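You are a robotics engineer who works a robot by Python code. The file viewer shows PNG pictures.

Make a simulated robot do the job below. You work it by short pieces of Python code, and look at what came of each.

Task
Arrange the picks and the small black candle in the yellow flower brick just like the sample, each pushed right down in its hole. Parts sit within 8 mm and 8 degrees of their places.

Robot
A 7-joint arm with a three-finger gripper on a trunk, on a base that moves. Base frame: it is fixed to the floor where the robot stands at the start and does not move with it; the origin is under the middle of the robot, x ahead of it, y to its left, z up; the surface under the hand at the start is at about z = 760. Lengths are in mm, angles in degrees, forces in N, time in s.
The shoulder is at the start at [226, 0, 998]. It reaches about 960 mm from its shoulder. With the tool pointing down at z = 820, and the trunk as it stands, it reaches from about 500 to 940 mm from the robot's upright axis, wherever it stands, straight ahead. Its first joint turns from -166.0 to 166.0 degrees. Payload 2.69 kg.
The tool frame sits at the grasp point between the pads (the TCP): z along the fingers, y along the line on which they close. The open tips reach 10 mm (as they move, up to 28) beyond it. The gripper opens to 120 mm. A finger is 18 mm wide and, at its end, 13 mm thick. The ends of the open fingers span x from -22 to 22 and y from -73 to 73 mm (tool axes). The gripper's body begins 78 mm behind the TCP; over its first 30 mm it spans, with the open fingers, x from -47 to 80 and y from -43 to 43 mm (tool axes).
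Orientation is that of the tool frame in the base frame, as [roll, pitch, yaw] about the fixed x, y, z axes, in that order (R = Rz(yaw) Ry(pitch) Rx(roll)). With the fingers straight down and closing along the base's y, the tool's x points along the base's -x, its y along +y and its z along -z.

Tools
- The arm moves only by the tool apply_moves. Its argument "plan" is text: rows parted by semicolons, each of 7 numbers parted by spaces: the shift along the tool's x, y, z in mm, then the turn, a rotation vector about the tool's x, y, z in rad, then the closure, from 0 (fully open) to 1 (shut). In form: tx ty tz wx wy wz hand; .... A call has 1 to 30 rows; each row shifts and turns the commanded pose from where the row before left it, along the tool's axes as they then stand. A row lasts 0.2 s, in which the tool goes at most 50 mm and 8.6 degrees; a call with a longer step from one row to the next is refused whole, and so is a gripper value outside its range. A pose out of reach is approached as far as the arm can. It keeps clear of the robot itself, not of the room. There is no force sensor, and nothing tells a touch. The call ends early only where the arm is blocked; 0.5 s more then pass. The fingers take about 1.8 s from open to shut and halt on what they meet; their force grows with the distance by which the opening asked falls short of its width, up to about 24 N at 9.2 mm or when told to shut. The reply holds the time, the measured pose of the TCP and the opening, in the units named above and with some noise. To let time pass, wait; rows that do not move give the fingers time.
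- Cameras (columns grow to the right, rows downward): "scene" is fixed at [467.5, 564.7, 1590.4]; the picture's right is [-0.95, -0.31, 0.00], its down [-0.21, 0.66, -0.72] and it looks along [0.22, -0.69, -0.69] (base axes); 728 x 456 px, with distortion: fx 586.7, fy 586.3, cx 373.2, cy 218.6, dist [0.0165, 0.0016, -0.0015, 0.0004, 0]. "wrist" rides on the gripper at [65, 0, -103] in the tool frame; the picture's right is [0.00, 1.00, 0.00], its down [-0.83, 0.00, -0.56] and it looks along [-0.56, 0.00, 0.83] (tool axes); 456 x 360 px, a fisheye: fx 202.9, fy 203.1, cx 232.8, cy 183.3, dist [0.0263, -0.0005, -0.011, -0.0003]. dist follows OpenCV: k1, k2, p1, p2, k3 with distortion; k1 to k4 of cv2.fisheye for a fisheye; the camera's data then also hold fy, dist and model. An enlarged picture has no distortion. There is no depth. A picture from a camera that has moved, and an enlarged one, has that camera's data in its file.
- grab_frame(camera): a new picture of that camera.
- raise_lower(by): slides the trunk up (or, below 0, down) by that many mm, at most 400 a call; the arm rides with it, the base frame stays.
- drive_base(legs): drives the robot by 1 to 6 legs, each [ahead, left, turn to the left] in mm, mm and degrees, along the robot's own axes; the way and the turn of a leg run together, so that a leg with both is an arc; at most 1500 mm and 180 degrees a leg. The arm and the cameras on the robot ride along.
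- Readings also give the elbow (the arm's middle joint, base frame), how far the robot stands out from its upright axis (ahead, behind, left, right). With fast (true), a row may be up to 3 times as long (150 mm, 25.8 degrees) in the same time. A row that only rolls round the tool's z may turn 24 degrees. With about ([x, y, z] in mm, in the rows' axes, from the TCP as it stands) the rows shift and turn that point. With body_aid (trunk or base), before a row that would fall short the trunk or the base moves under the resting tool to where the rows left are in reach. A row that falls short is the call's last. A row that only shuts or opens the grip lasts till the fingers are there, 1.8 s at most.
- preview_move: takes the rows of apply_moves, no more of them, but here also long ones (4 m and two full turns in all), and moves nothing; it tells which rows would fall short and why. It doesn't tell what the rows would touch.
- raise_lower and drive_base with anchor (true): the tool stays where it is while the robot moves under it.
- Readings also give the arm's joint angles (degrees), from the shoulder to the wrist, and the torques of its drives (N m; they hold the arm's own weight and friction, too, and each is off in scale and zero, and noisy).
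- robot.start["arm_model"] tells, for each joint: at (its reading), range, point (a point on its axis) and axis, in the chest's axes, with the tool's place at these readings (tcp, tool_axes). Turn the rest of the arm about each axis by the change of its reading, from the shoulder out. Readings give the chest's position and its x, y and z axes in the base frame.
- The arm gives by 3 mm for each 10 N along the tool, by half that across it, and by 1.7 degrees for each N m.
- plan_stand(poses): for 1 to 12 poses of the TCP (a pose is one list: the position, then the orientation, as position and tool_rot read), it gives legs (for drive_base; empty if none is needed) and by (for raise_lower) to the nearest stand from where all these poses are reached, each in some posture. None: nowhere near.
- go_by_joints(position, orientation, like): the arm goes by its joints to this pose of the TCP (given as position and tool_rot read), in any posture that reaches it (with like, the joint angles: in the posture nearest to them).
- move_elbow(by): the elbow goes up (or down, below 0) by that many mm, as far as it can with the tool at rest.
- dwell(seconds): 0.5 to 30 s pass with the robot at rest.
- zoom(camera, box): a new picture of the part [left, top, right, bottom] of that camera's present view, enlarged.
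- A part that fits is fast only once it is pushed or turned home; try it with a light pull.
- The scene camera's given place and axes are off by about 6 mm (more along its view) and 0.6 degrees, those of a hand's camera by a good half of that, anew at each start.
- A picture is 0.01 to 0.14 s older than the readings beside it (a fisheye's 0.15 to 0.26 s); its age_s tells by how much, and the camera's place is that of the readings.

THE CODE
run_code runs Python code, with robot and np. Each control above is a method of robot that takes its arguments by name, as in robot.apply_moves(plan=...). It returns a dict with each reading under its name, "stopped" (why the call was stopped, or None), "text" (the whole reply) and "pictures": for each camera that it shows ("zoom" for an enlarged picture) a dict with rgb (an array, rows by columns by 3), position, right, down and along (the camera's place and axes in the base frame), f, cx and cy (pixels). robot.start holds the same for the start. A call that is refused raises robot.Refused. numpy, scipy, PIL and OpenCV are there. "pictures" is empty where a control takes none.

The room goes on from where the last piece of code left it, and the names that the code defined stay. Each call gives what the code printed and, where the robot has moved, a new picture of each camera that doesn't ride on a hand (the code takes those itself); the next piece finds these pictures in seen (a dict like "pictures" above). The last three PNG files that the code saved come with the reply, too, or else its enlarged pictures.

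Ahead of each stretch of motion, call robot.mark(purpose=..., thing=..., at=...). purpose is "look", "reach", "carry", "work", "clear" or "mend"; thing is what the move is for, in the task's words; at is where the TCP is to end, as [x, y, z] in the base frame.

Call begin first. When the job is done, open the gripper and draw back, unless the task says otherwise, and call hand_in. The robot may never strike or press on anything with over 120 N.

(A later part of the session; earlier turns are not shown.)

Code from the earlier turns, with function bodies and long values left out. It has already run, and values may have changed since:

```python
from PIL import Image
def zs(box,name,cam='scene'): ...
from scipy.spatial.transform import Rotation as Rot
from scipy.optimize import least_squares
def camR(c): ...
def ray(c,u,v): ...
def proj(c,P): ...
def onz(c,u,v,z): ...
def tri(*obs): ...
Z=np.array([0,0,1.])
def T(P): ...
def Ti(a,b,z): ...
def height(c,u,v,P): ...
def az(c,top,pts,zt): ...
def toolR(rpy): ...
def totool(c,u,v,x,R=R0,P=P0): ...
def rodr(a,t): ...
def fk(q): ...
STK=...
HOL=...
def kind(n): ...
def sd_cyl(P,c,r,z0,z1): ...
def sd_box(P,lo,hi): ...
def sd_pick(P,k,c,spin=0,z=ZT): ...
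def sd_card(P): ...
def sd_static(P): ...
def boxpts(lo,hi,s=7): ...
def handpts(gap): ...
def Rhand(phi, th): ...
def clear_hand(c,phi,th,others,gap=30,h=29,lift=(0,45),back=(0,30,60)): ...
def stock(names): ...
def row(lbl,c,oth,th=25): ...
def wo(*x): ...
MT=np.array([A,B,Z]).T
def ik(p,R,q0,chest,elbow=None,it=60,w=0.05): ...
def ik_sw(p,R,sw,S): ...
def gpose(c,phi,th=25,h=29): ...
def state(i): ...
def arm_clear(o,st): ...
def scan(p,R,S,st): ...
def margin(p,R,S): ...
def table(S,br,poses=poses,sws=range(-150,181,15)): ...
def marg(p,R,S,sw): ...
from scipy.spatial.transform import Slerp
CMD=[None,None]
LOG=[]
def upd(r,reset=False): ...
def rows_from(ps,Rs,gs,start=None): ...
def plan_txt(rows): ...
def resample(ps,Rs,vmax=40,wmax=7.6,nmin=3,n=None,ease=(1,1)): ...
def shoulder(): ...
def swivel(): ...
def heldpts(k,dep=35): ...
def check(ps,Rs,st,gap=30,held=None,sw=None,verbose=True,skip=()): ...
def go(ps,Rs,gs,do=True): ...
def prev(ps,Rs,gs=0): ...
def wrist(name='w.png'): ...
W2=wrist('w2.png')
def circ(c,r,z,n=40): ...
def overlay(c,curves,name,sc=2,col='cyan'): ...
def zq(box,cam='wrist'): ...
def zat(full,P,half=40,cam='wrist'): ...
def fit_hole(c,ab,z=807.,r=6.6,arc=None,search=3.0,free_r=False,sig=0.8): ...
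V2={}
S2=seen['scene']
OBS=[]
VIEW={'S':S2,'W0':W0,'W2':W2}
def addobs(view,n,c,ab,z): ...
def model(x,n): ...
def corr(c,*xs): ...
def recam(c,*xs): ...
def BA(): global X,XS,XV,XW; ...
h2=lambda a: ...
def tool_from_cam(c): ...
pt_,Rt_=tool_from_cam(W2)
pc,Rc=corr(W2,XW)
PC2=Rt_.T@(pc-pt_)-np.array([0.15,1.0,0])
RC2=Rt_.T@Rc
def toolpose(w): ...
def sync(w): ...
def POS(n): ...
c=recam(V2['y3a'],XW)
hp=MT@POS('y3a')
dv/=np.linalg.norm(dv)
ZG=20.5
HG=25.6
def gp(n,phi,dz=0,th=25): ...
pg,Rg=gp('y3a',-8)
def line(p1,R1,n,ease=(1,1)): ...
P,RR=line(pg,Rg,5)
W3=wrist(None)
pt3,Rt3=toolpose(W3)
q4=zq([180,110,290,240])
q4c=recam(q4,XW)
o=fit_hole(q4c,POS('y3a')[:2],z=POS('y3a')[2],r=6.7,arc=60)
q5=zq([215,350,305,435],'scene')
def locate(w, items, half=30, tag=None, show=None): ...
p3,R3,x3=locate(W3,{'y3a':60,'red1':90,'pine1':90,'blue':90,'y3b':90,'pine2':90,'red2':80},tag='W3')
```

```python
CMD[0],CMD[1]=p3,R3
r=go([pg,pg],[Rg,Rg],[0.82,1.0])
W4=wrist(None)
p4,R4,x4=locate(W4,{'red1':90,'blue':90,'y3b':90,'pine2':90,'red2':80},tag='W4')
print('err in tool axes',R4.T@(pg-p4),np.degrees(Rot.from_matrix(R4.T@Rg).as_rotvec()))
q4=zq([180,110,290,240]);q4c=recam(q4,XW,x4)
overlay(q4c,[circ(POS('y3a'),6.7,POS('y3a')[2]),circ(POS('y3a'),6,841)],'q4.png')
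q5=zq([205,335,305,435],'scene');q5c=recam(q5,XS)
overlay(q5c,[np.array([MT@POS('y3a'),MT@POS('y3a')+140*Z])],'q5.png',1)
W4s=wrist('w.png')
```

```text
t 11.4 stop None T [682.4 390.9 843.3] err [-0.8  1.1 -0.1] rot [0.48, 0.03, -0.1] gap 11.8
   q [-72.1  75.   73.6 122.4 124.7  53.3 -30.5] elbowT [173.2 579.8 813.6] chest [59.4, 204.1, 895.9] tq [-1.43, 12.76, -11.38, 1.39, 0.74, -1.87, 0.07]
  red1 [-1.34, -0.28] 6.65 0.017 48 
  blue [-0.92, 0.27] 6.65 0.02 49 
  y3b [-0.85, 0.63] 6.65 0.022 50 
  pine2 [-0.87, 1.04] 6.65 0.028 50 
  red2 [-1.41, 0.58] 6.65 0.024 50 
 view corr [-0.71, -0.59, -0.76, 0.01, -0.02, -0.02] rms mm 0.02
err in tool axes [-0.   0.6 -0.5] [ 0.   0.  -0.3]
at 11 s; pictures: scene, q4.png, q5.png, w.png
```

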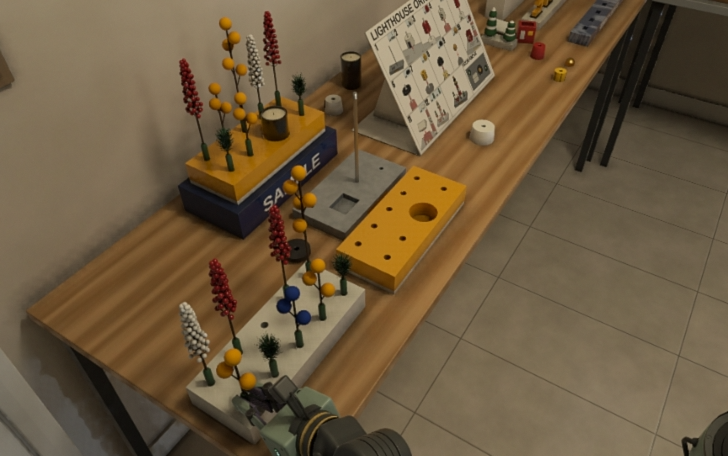

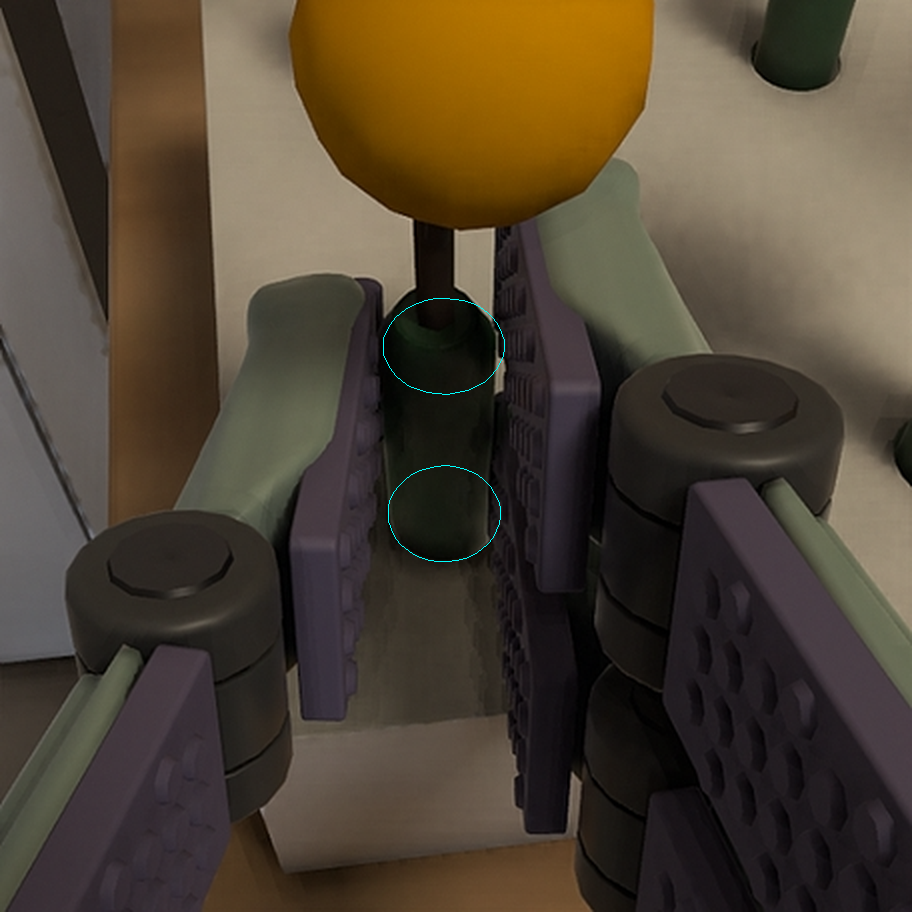

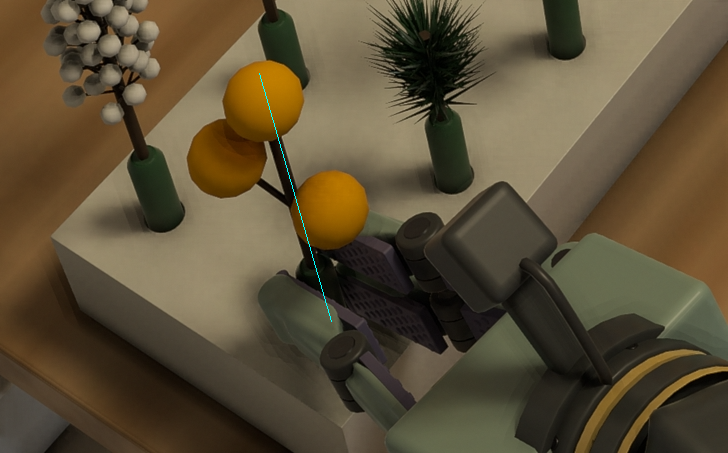

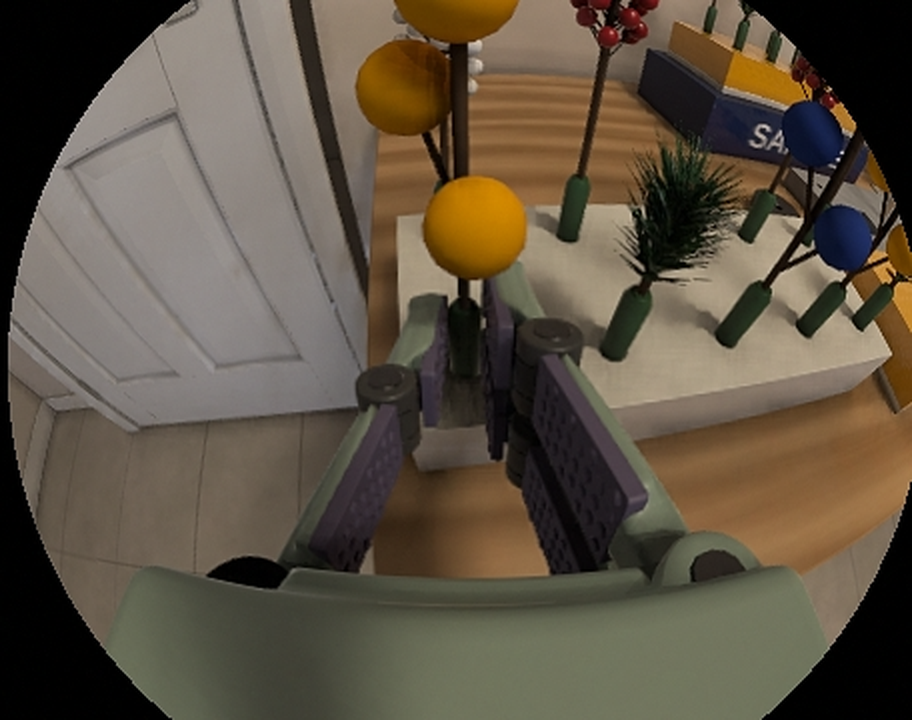

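```python
pt_,Rt_=gp('B1',-10)
robot.mark(purpose='carry',thing='yellow three-ball pick',at=[float(v) for v in pt_])
P,RR=line(CMD[0]+56*Z,CMD[1],5)
r=go(P,RR,1.0)
W5=wrist(None)
p5,R5,x5=locate(W5,{'red1':90,'blue':90,'y3b':90,'pine2':90,'red2':80,'pine1':90},tag='W5')
print('moved',T(p5-p4),np.degrees(Rot.from_matrix(R4.T@R5).as_rotvec()))
q4=zq([190,130,280,240]);q4c=recam(q4,XW,x5)
overlay(q4c,[circ(POS('y3a'),6.7,POS('y3a')[2])],'q4.png')
q5=zq([195,310,305,425],'scene');q5c=recam(q5,XS)
overlay(q5c,[MT@POS('y3a')+k*Z for k in (0,10,20,30,186)],'q5.png',2)
```

```text
t 12.8 stop None T [681.6 388.2 898.4] err [-1.6 -1.6 -1. ] rot [0.52, 0.02, -0.11] gap 11.8
   q [-70.   80.2  67.5 120.8 118.4  56.6 -31. ] elbowT [186.6 582.9 846.2] chest [59.4, 204.2, 895.8] tq [-1.34, 13.27, -10.77, 1.0, 0.73, -2.04, 0.0]
  red1 [1.14, -2.09] 6.65 0.026 47 
  blue [1.2, -2.04] 6.65 0.02 46 
  y3b [1.18, -2.1] 6.65 0.024 50 
  pine2 [1.19, -2.28] 6.65 0.028 50 
  red2 [1.25, -2.19] 6.65 0.019 50 
  pine1 [1.26, -0.64] 6.65 0.249 39 DROP
 view corr [-1.56, 0.98, -0.89, -0.06, -0.08, 0.02] rms mm 0.02
moved [-1.4 -1.2 56.2] [ 0.1 -0.   0. ]
at 13 s; pictures: scene, q4.png, q5.png
```

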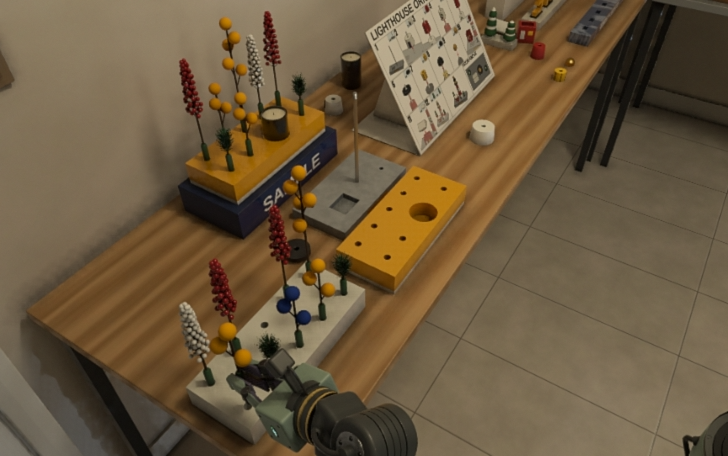

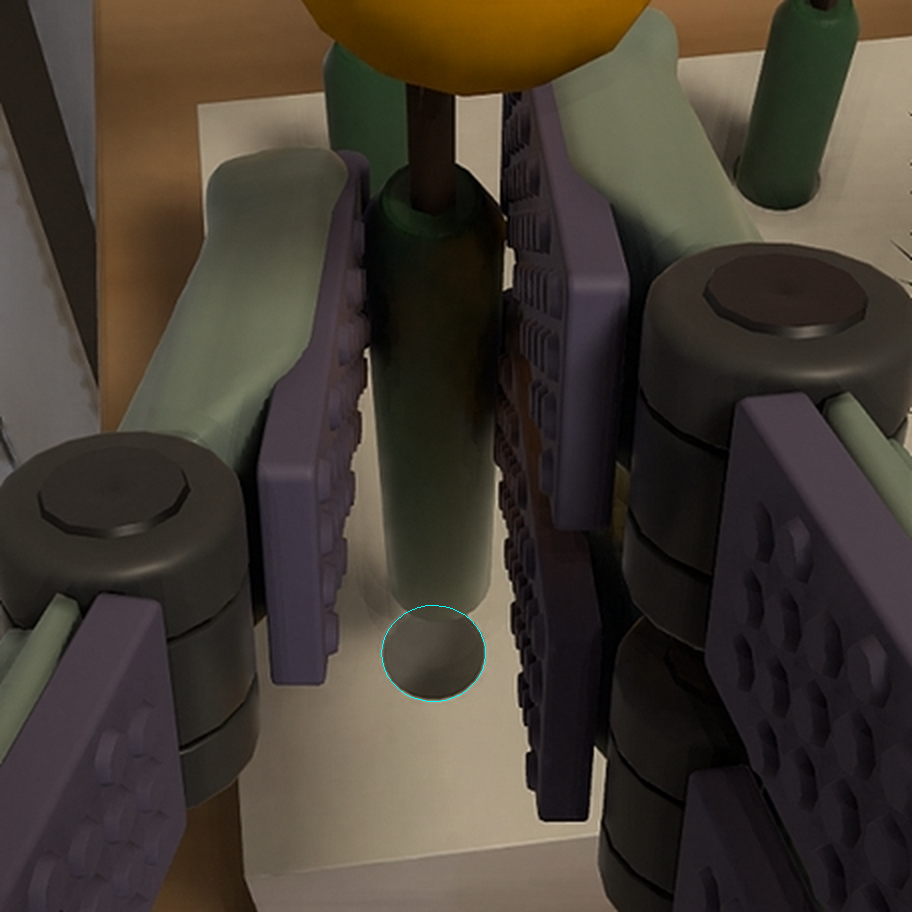

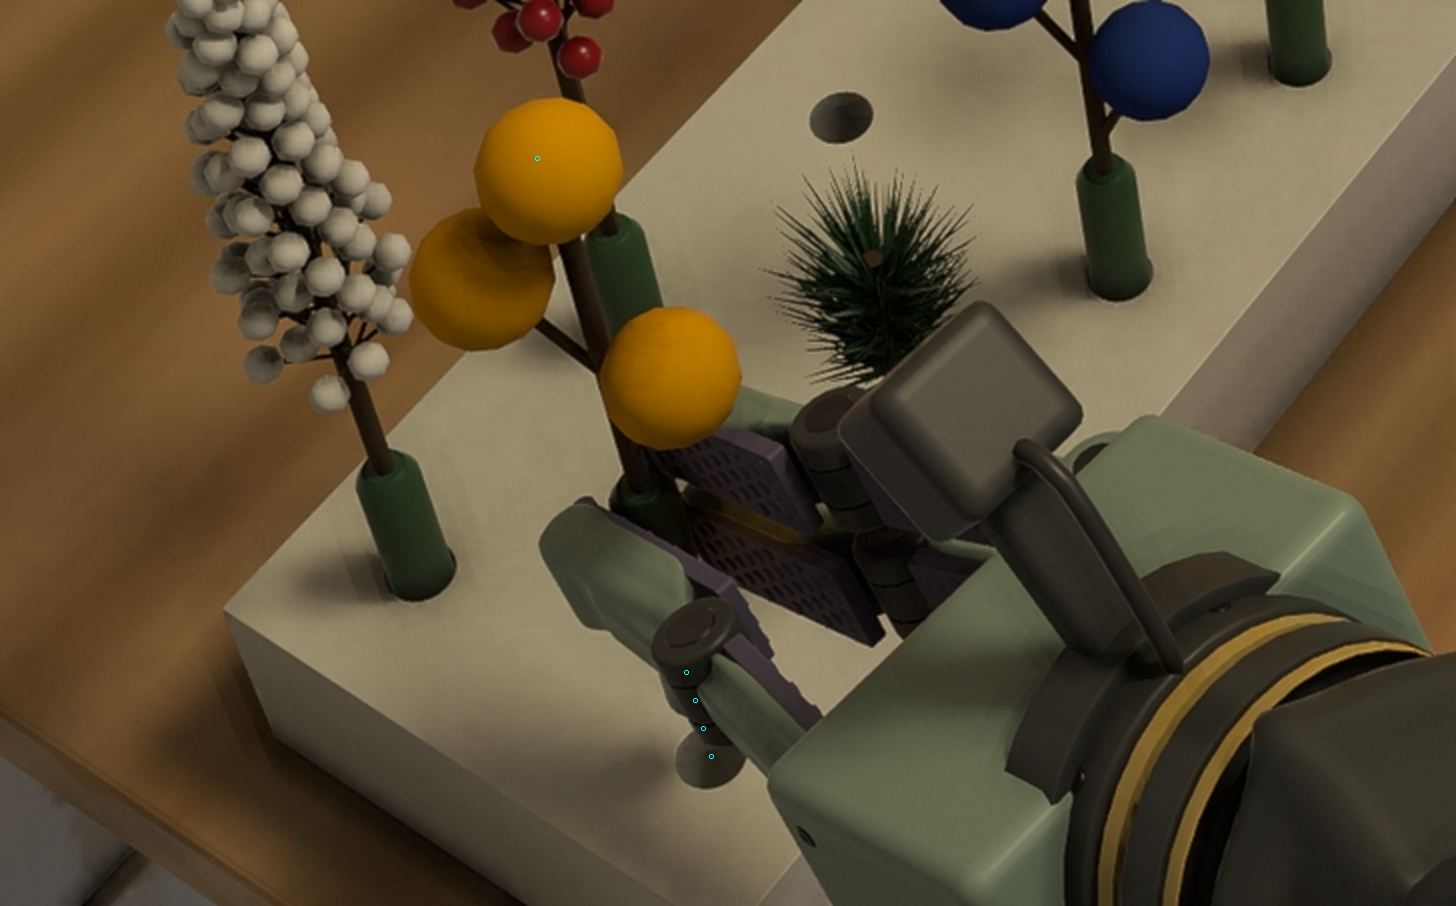

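```python
BA()
for n in STK: STK[n]=tuple(POS(n)[:2])
for n in HOL: HOL[n]=tuple(POS(n)[:2])
def toolcam(c):
    d=dict(c);d.update(position=PC2,right=RC2[:,0],down=RC2[:,1],along=RC2[:,2]);return d
UP=Rhand(0,25).T@Z; FW=Rhand(0,25).T@np.array([1.,0,0]); YY=np.array([0,1.,0])
def ring(c0,ax,r,n=60):
    u=np.cross(ax,YY);u/=np.linalg.norm(u);v=np.cross(ax,u);return np.array([c0+r*(np.cos(a)*u+np.sin(a)*v) for a in np.linspace(0,2*np.pi,n)])
q6=zq([210,155,256,220]);tc=toolcam(q6)
p4,R4=corr(W4,XW,XV['W4']);R4=R4@RC2.T;p4=p4-R4@PC2
h0=R4.T@(MT@POS('y3a')-p4);ax=R4.T@Z;print(h0,ax,UP)
overlay(tc,[ring(h0+s*ax,ax,6) for s in (32,-20,-25,-30,-35)],'q6.png')
Image.fromarray(np.clip((q6['rgb']/255.)**0.6*255,0,255).astype('uint8')).resize((912,912),Image.LANCZOS).save('q7.png')
```

```text
holder [697.75, 138.27, -1.1, 808.13, 62.26, 72.32] brick [674.45, 29.37, -1.12, 810.39, 56.25, 63.24, 2.0, -140.55]
scene [-2.35, 0.29, -8.86, -0.06, 0.27, 0.21] wrist [0.26, -0.86, 0.14, -0.1, 0.02, 0.1]
W0 [-0.01, -0.05, 0.01, 0.01, 0.05, -0.0]
W2 [0.67, -0.18, 0.34, -0.01, -0.03, 0.01]
W3 [0.16, 0.25, 0.01, -0.02, 0.03, 0.03]
W4 [-0.07, -0.69, -0.07, 0.06, 0.0, -0.04]
W5 [-0.85, 0.51, -0.27, -0.06, -0.05, 0.02]
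rms 0.12 max 0.43
[-23.5   0.7  31.4] [ 0.9 -0.  -0.4] [ 0.9  0.  -0.4]
at 13 s; pictures: q6.png, q7.png
```

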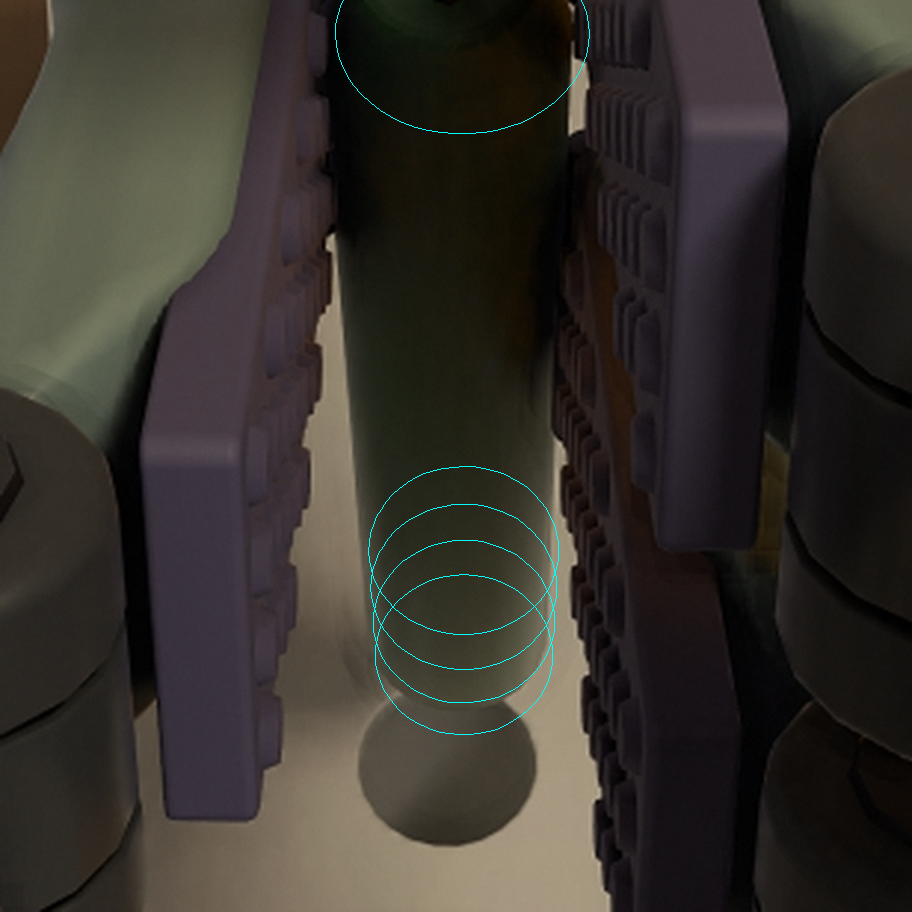

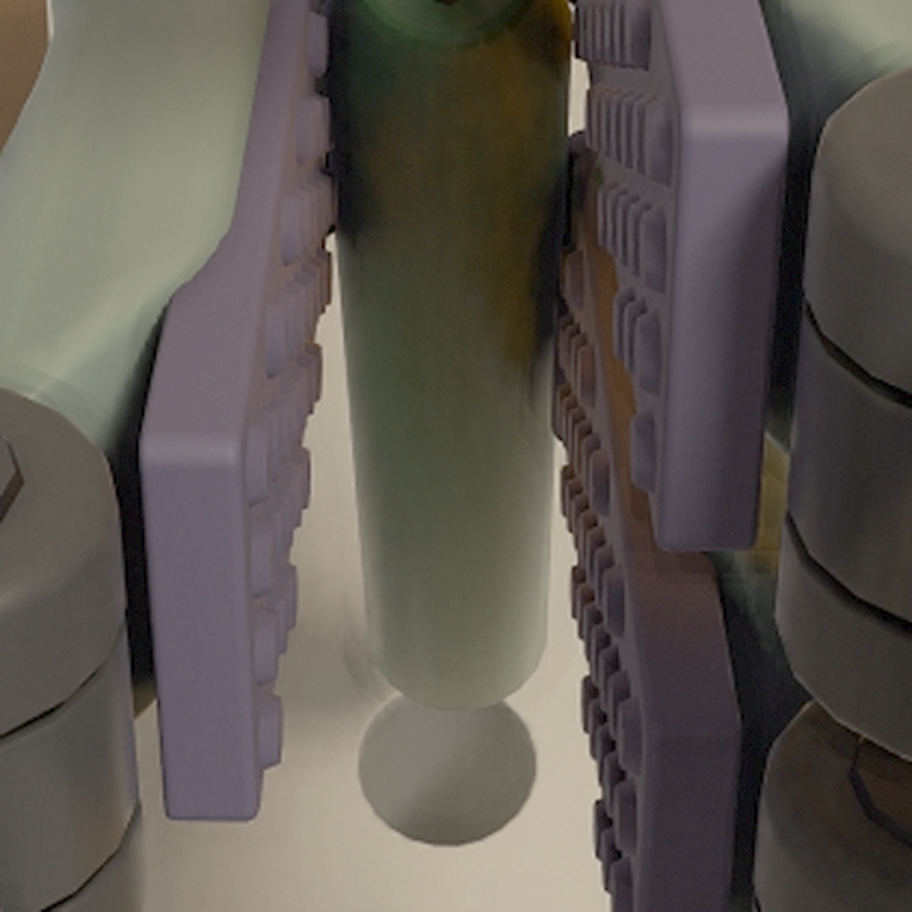

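```python
GPT=np.array([0,0,ZG])
def curve(wps,end,gap=None,start=None,vmax=42,wmax=7.5,ease=(1,1),n=None):
    # wps: control points (a,b,z of the grip point, heading[,pitch]); clamped B-spline from CMD to end pose
    from scipy.interpolate import BSpline
    p_,R_=start if start is not None else (CMD[0],CMD[1])
    def par(p_,R_):
        Rt=MT.T@R_;z_=Rt[:,2];ph=np.degrees(np.arctan2(z_[1],z_[0]));th=np.degrees(np.arcsin(-z_[2]))
        return np.r_[T(p_+R_@GPT),ph,th,Rot.from_matrix(Rhand(ph,th).T@Rt).as_rotvec()]
    a,b=par(p_,R_),par(*end);C=[a]
    for i,w in enumerate(wps):
        f=(i+1)/(len(wps)+1);c=a*(1-f)+b*f;c[:len(w)]=w;C.append(c)
    C=np.array(C+[b]);k=min(3,len(C)-1) if len(C)<4 else 2
    kn=np.r_[[0]*k,np.linspace(0,1,len(C)-k+1),[1]*k];Q=BSpline(kn,C,k)(np.linspace(0,1,200))
    Rs=[MT@Rhand(q[3],q[4])@Rot.from_rotvec(q[5:]).as_matrix() for q in Q];ps=[MT@q[:3]-R@GPT for q,R in zip(Q,Rs)]
    return resample(ps,Rs,vmax=vmax,wmax=wmax,ease=ease,n=n)
ST=stock([n for n in STK if n!='y3a'])
def heldpts(k,dep=36):
    top={'red':211,'white':189,'pine':101,'y3':140,'y5':233}[k];lo={'red':93,'white':66,'pine':43,'y3':68,'y5':113}[k];rr={'red':20,'white':20,'pine':18,'y3':26.5,'y5':26.5}[k]
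    P=[]
    for z_ in np.arange(-dep,top+1,5.):
        r_=6 if z_<=35 else (2 if z_<lo else rr)
        P+= [[r_*np.cos(a),r_*np.sin(a),z_] for a in np.linspace(0,2*np.pi,12,endpoint=False)]
    return (np.array(P)-[0,0,HG])@Rhand(0,25)+[0,0,ZG]
p5,R5=corr(W5,XW,XV['W5']);R5=R5@RC2.T;CMD[0],CMD[1]=p5-R5@PC2,R5
end=gp('B1',-12,dz=44)
P,RR=curve([(640,392,897),(625,300,900),(628,130,900),(690,-15,893)],end)
prev(P,RR,1);check(P,RR,ST,gap=12,held=heldpts('y3'),sw=100)
for p_,R_ in zip(P[::2],RR[::2]): print(T(p_+R_@GPT),ik_sw(p_,R_,105,shoulder())[0][0])
```

```text
rows 14 max 41.9 0.5
every row is in reach
clear: [(('held', 'brick'), (8.4, 13)), (('held', 'holder'), (19.9, 0)), (('hand', 'pine1'), (22.0, 0)), (('hand', 'pine2'), (25.6, 8)), (('held', 'pine1'), (31.3, 0)), (('hand', 'y3b'), (33.4, 6))]
[691.  387.1 891.5] [-72.4  84.5  69.8 121.8 116.4  52.8 -33.5]
[633.8 352.  898.3] [-77.2  84.3  67.1 133.  116.2  56.7 -39.2]
[626.5 268.4 899.8] [-66.3  84.1  65.3 138.9 124.7  67.5 -52. ]
[628.  184.4 899.9] [-50.8  84.   65.  140.1 132.4  79.8 -61.4]
[643.1 101.9 898.3] [-34.3  84.1  66.6 135.5 139.6  88.8 -66.5]
[675.6  24.8 894.1] [-20.4  84.4  69.1 125.5 145.8  91.  -68. ]
[727.  -24.7 882.6] [-12.5  84.5  71.6 113.3 149.4  85.3 -66.5]
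at 13 s; pictures: scene
```

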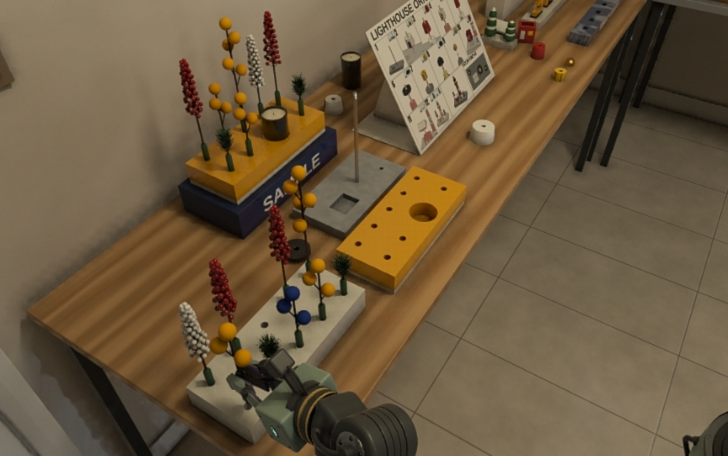

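```python
end=gp('B1',-12,dz=45)
P,RR=curve([(635,394,897),(622,300,900),(626,130,900),(690,-15,895)],end)
r=go(P,RR,1.0);print(swivel())
W6=wrist('w.png')
p6,R6,x6=locate(W6,{'B0':None,'B1':None,'B2':None,'B3':None,'B4':None,'F0':None,'F1':None,'F4':None,'C':None},tag='W6')
print('err',T(end[0]-p6),np.degrees(Rot.from_matrix(R6.T@end[1]).as_rotvec()))
q6=zq([210,155,256,220]);overlay(recam(q6,XW,x6),[circ(POS('B1'),6.6,POS('B1')[2])],'q6.png')
q5=zat(recam(S2,XS),MT@POS('B1')+25*Z,38,'scene');overlay(recam(q5,XS),[MT@POS('B1')+k*Z for k in (0,5,10,15)],'q5.png',2)
```

```text
t 16.3 stop None T [717.8 -28.7 890.1] err [-0.6 -4.5  0.4] rot [-0.04, 0.01, 0.01] gap 11.8
   q [-14.1  94.2  78.7 111.  144.1  78.9 -74.5] elbowT [444.1 367.3 927.5] chest [60.2, 204.2, 895.6] tq [-1.46, 15.32, -11.83, 0.08, 1.32, -0.56, 0.02]
93.12728230659754
  B0 [-1.93, 1.59] 6.61 0.018 40 
  B1 [-1.83, 1.96] 6.57 0.03 60 
  B2 [1.17, -1.4] 5.41 0.277 62 DROP
  B3 [-1.8, 2.54] 6.56 0.016 72 
  B4 [-1.78, 2.78] 6.56 0.019 72 
  F0 [0.46, 0.23] 4.53 0.277 47 DROP
  F1 [-1.6, 1.95] 6.54 0.026 64 
  F4 [-1.55, 2.75] 6.56 0.015 72 
  C [-1.03, 0.85] 26.68 0.198 42 DROP
 view corr [1.53, -1.86, 0.15, 0.05, 0.01, 0.01] rms mm 0.03
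err [-3.   5.5 -1.2] [-0.  -0.   0.3]
at 16 s; pictures: scene, w.png, q6.png, q5.png
```

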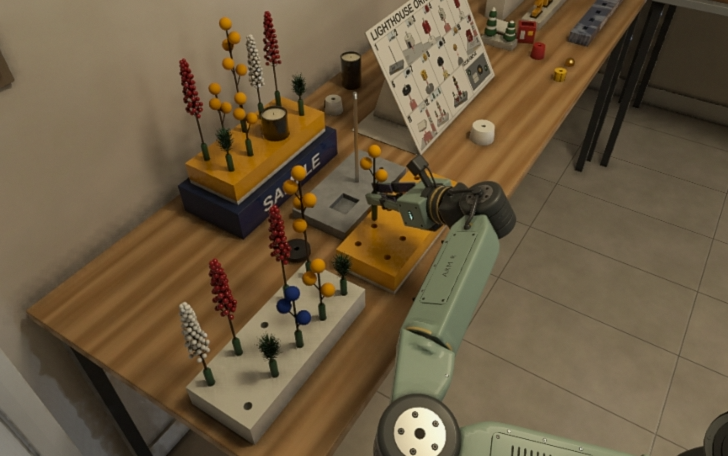

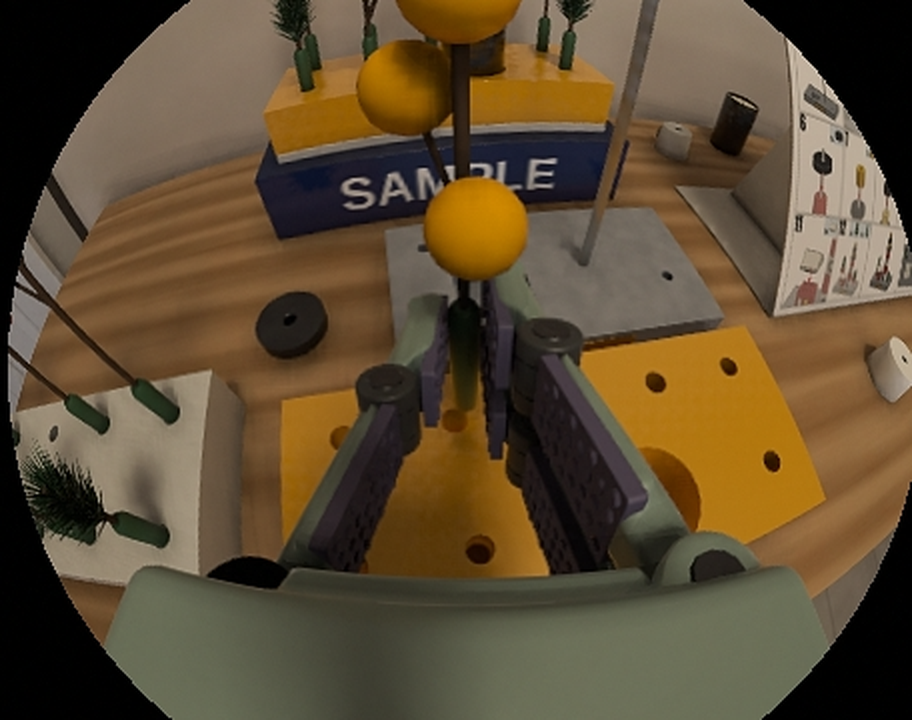

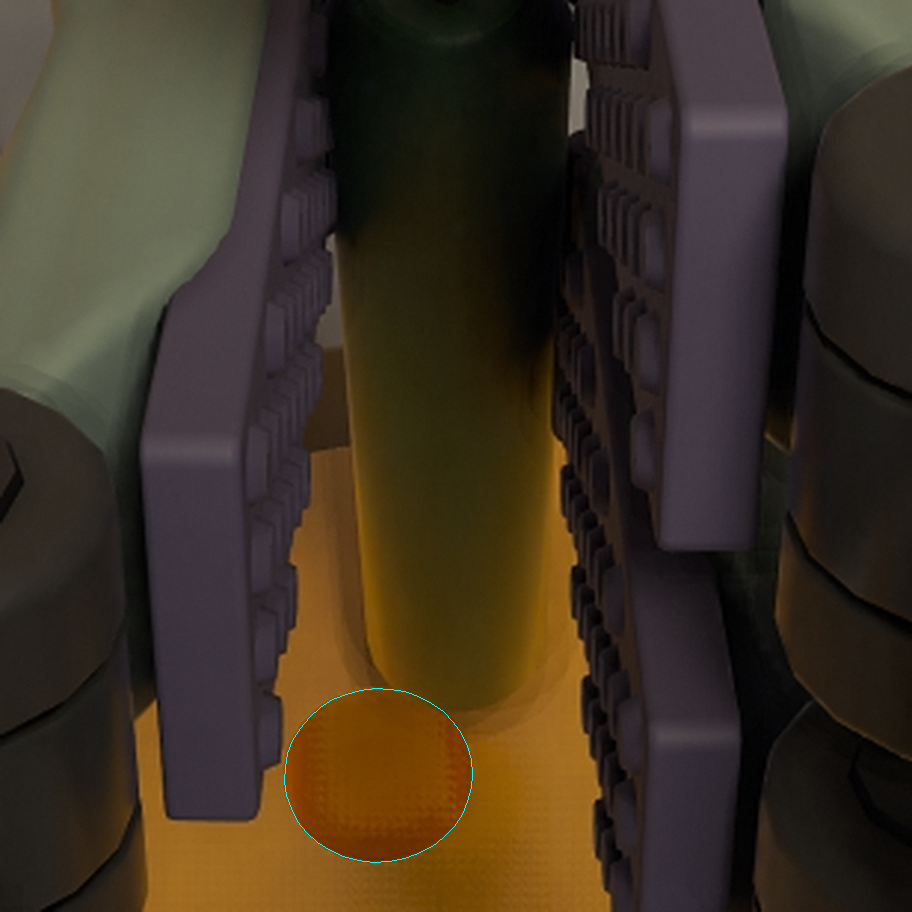

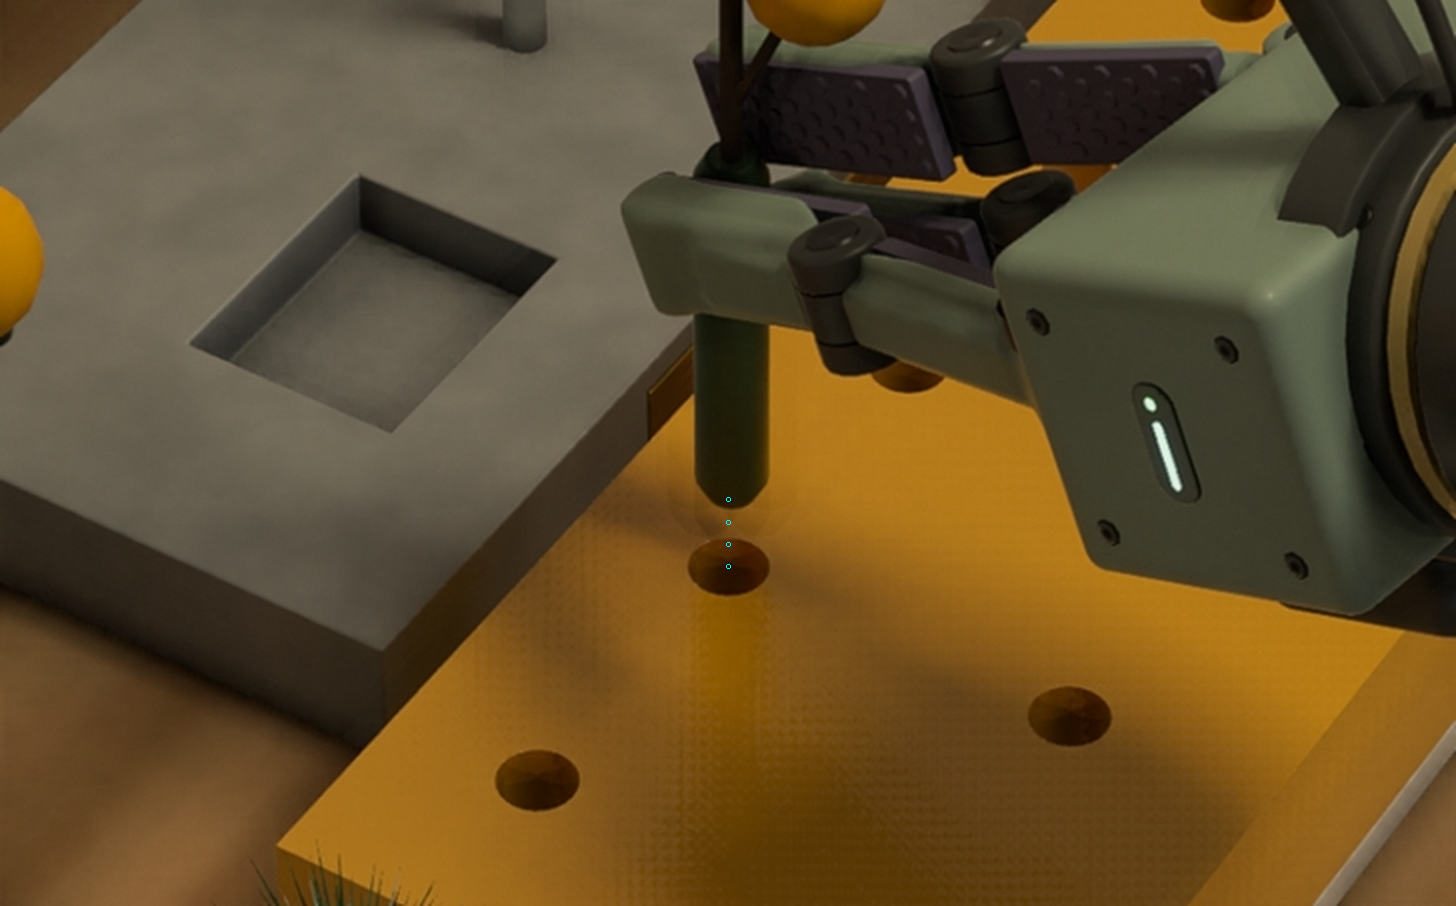

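```python
q6c=recam(q6,XW,x6);q5c=recam(q5,XS)
rim,e=tri((q6c,*h2((458,629))),(q5c,*h2((731.5,471))));print(T(rim)-POS('B1'),e,'tool',R6.T@(rim-p6),'model',h0-31*ax)
cap=tri((q6c,*h2((447,-6))),(q5c,*h2((731,157))));print(T(cap[0])-POS('B1'),cap[1],R6.T@(cap[0]-p6),'model',h0+35*ax)
print('tip',height(q5c,*h2((731,494)),rim)[0]-rim[2])
# candle and card from this view
wcand=zat(recam(W6,XW,x6),Ti(1101,-507,800),32);Image.fromarray(wcand['rgb']).resize((912,912),Image.LANCZOS).save('wcand.png')
wcand=recam(wcand,XW,x6)
scand=zq([325,40,380,100],'scene');Image.fromarray(scand['rgb']).save('scand.png');scand=recam(scand,XS)
```

```text
[ 3.  -6.2 14.6] [0.1, 0.1] tool [-51.8   0.4  44.8] model [-51.6   0.9  44.5]
[ 2.5 -5.2 81.8] [0.3, 0.3] [ 8.8 -0.1 15.8] model [ 8.2  0.6 16.6]
tip -4.989172454967957
at 16 s; pictures: wcand.png, scand.png
```

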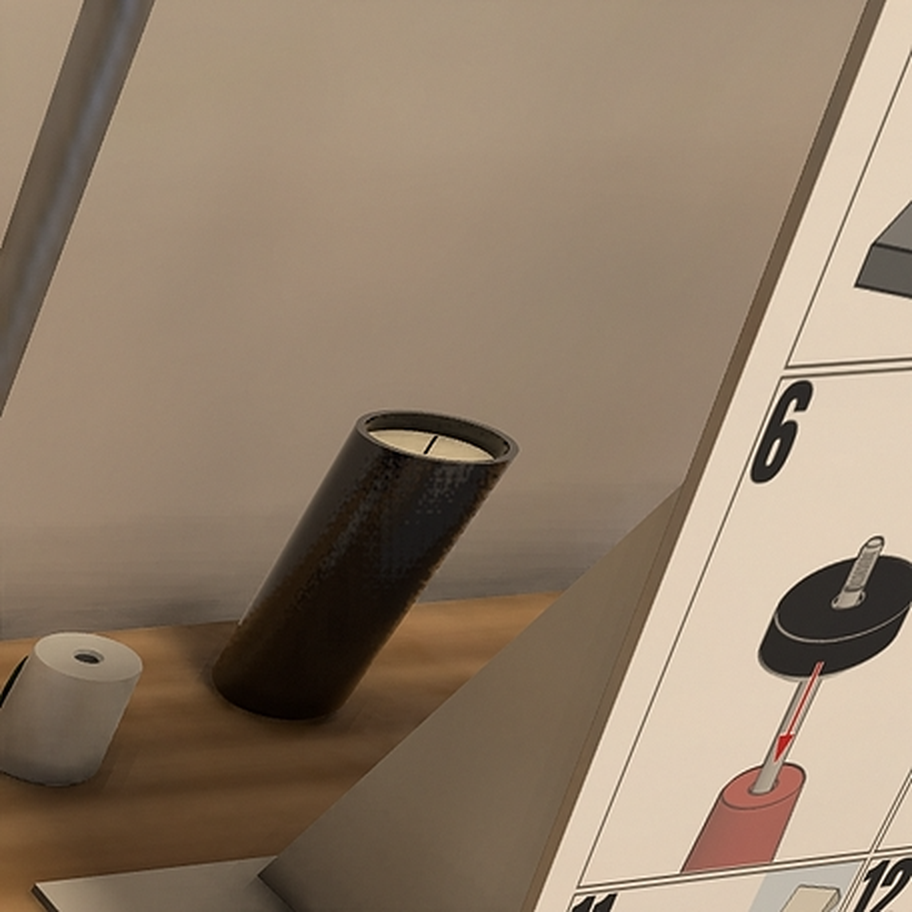

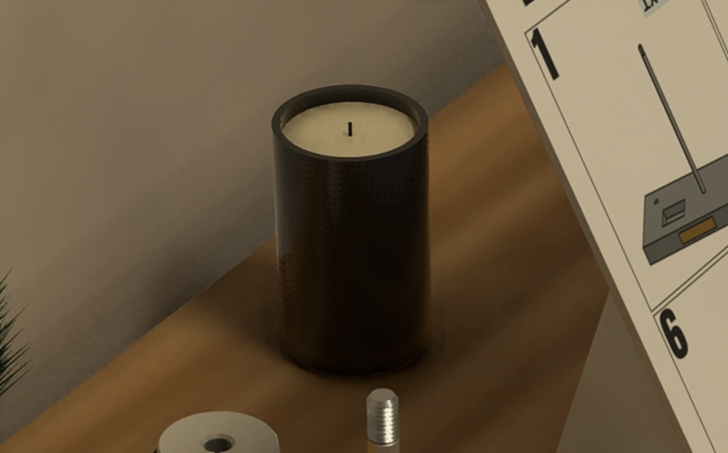

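```python
print('candle top',T(tri((wcand,*h2((438,437))),(scand,350,122))[0]),tri((wcand,*h2((438,437))),(scand,350,122))[1])
RIM=R6.T@(rim-p6);CAP=R6.T@(cap[0]-p6);AXH=(CAP-RIM)/np.linalg.norm(CAP-RIM)
def seat(n,Rnow,rimt,axt,depth=31):
    v=Rnow@axt;w=np.cross(v,Z);Rn=Rot.from_rotvec(w).as_matrix()@Rnow
    return MT@POS(n)-depth*Z-Rn@rimt,Rn
def insert_path(pe,Re,over=0):
    d=pe-CMD[0];h=-d[2];lat=d*[1,1,0]
    zs_=[2.5,6,11,20,31,h-4,h+over] if np.linalg.norm(lat)>1 else [4,11,20,31,h-4,h+over]
    fl=[.55,.95,1,1,1,1,1] if len(zs_)==7 else [1]*6
    return np.array([CMD[0]+lat*f-z_*Z for f,z_ in zip(fl,zs_)]),[Re]*len(zs_)
CMD[0],CMD[1]=p6,R6
pe,Re=seat('B1',R6,RIM,AXH);print(T(pe-p6),np.degrees(Rot.from_matrix(R6.T@Re).as_rotvec()))
P,RR=insert_path(pe,Re)
r=go(P,RR,1.0)
W7=wrist(None)
p7,R7,x7=locate(W7,{'B0':None,'B3':None,'B4':None,'F0':None,'F1':None,'F4':None},tag='W7')
print('err',T(pe-p7),np.degrees(Rot.from_matrix(R7.T@Re).as_rotvec()))
q7=zq([190,130,280,240]);overlay(toolcam(q7),[ring(CAP,AXH,4.2)],'q6.png')
q5=zat(recam(S2,XS),MT@POS('B1')+25*Z,38,'scene');overlay(recam(q5,XS),[MT@POS('B1')+k*Z for k in (0,36)],'q5.png',2)
```

```text
candle top [1095.2 -510.   845.3] [0.3, 0.3]
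[ -2.5   5.2 -45.4] [ 0.3 -0.6  0.7]
t 18.0 stop None T [715.5 -22.6 847.4] err [-3.4  1.9  2. ] rot [-0.51, -0.54, -0.51] gap 11.8
   q [-16.   90.7  83.3 114.  149.5  77.2 -77.2] elbowT [442.5 377.3 905.3] chest [60.7, 203.6, 899.0] tq [-4.07, 13.58, -9.16, -0.15, 0.42, 2.28, 0.16]
  B0 [-2.06, 0.06] 6.57 0.019 72 
  B3 [-2.25, 1.07] 6.55 0.017 72 
  B4 [-2.39, 1.37] 6.55 0.02 72 
  F0 [-0.72, -3.32] 6.78 0.264 57 DROP
  F1 [-1.8, 0.53] 6.53 0.04 68 
  F4 [-2.06, 1.43] 6.56 0.019 72 
 view corr [0.11, -1.74, 0.2, 0.04, -0.06, -0.07] rms mm 0.02
err [ 1.3 -1.4 -1.8] [ 0.6 -0.7  0.4]
at 18 s; pictures: scene, q6.png, q5.png
```

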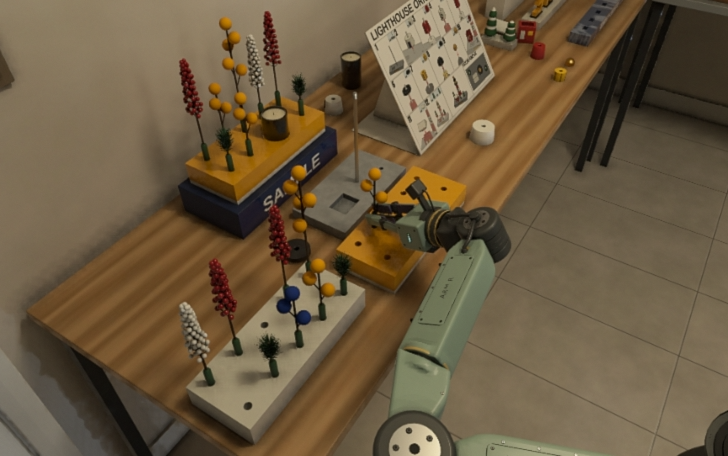

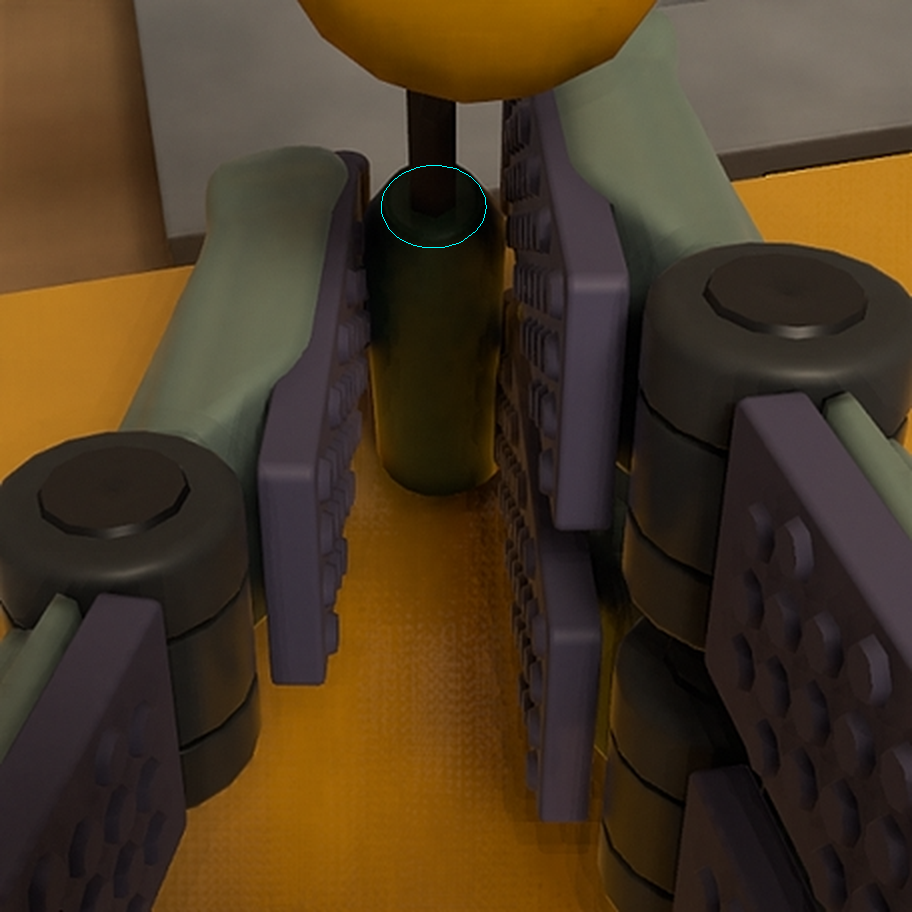

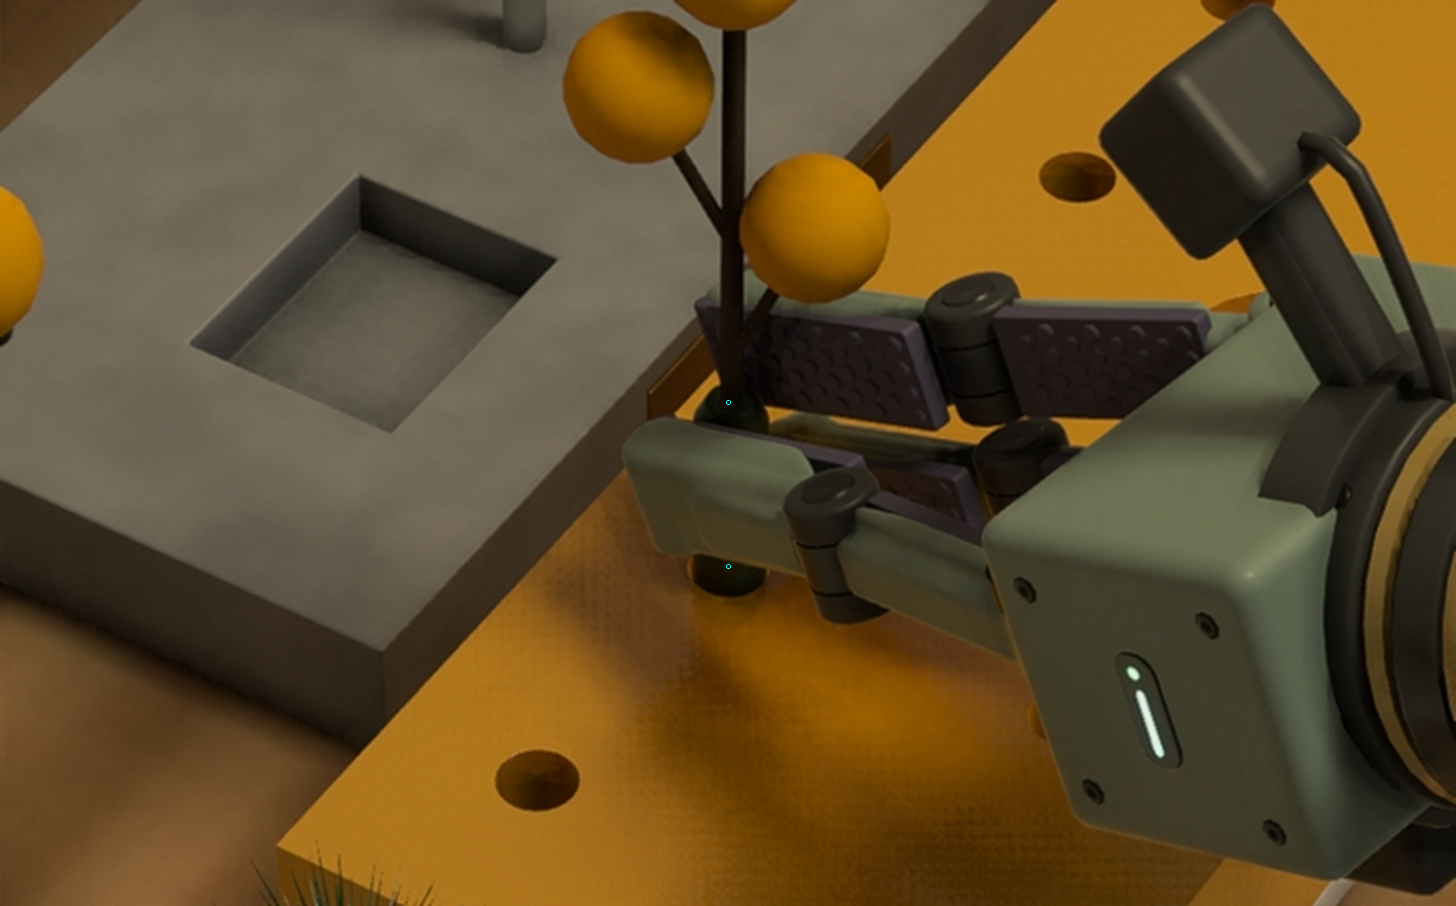

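```python
def force(l1,l0):
    q=np.array(l1['joint angles']);t_,R_,pts,axs=fk(q);g=t_+R_@GPT
    J=np.cross(axs,g-pts).T/1000;dt=np.array(l1['joint torques'])-np.array(l0['joint torques'])
    wgt=np.array([1,1,1,1,3,3,5.]);F=np.linalg.lstsq(J.T*wgt[:,None],dt*wgt,rcond=None)[0]
    return MT.T@F,dt-J.T@F
print('force by hand',force(LOG[-1],LOG[-2]))
print('cap over brick',T(p7+R7@CAP)-POS('B1'),'rim',T(p7+R7@RIM)-POS('B1'))
print('cap in stock',T(p4+R4@CAP)-POS('y3a'))
sa=zq([215,125,265,178],'scene');Image.fromarray(sa['rgb']).resize((1456,906),Image.LANCZOS).save('sa.png')
sb=zq([290,270,350,350],'scene');Image.fromarray(sb['rgb']).resize((1456,906),Image.LANCZOS).save('sb.png')
```

```text
force by hand (array([-7.4, 10. , -3. ]), array([ 1.7, -0.4,  0.3, -0.3,  0.3,  0.4,  0.1]))
cap over brick [-1.3  1.3 38.2] rim [ -0.7   0.4 -29. ]
cap in stock [-0.4  0.7 35.9]
at 18 s; pictures: sa.png, sb.png
```

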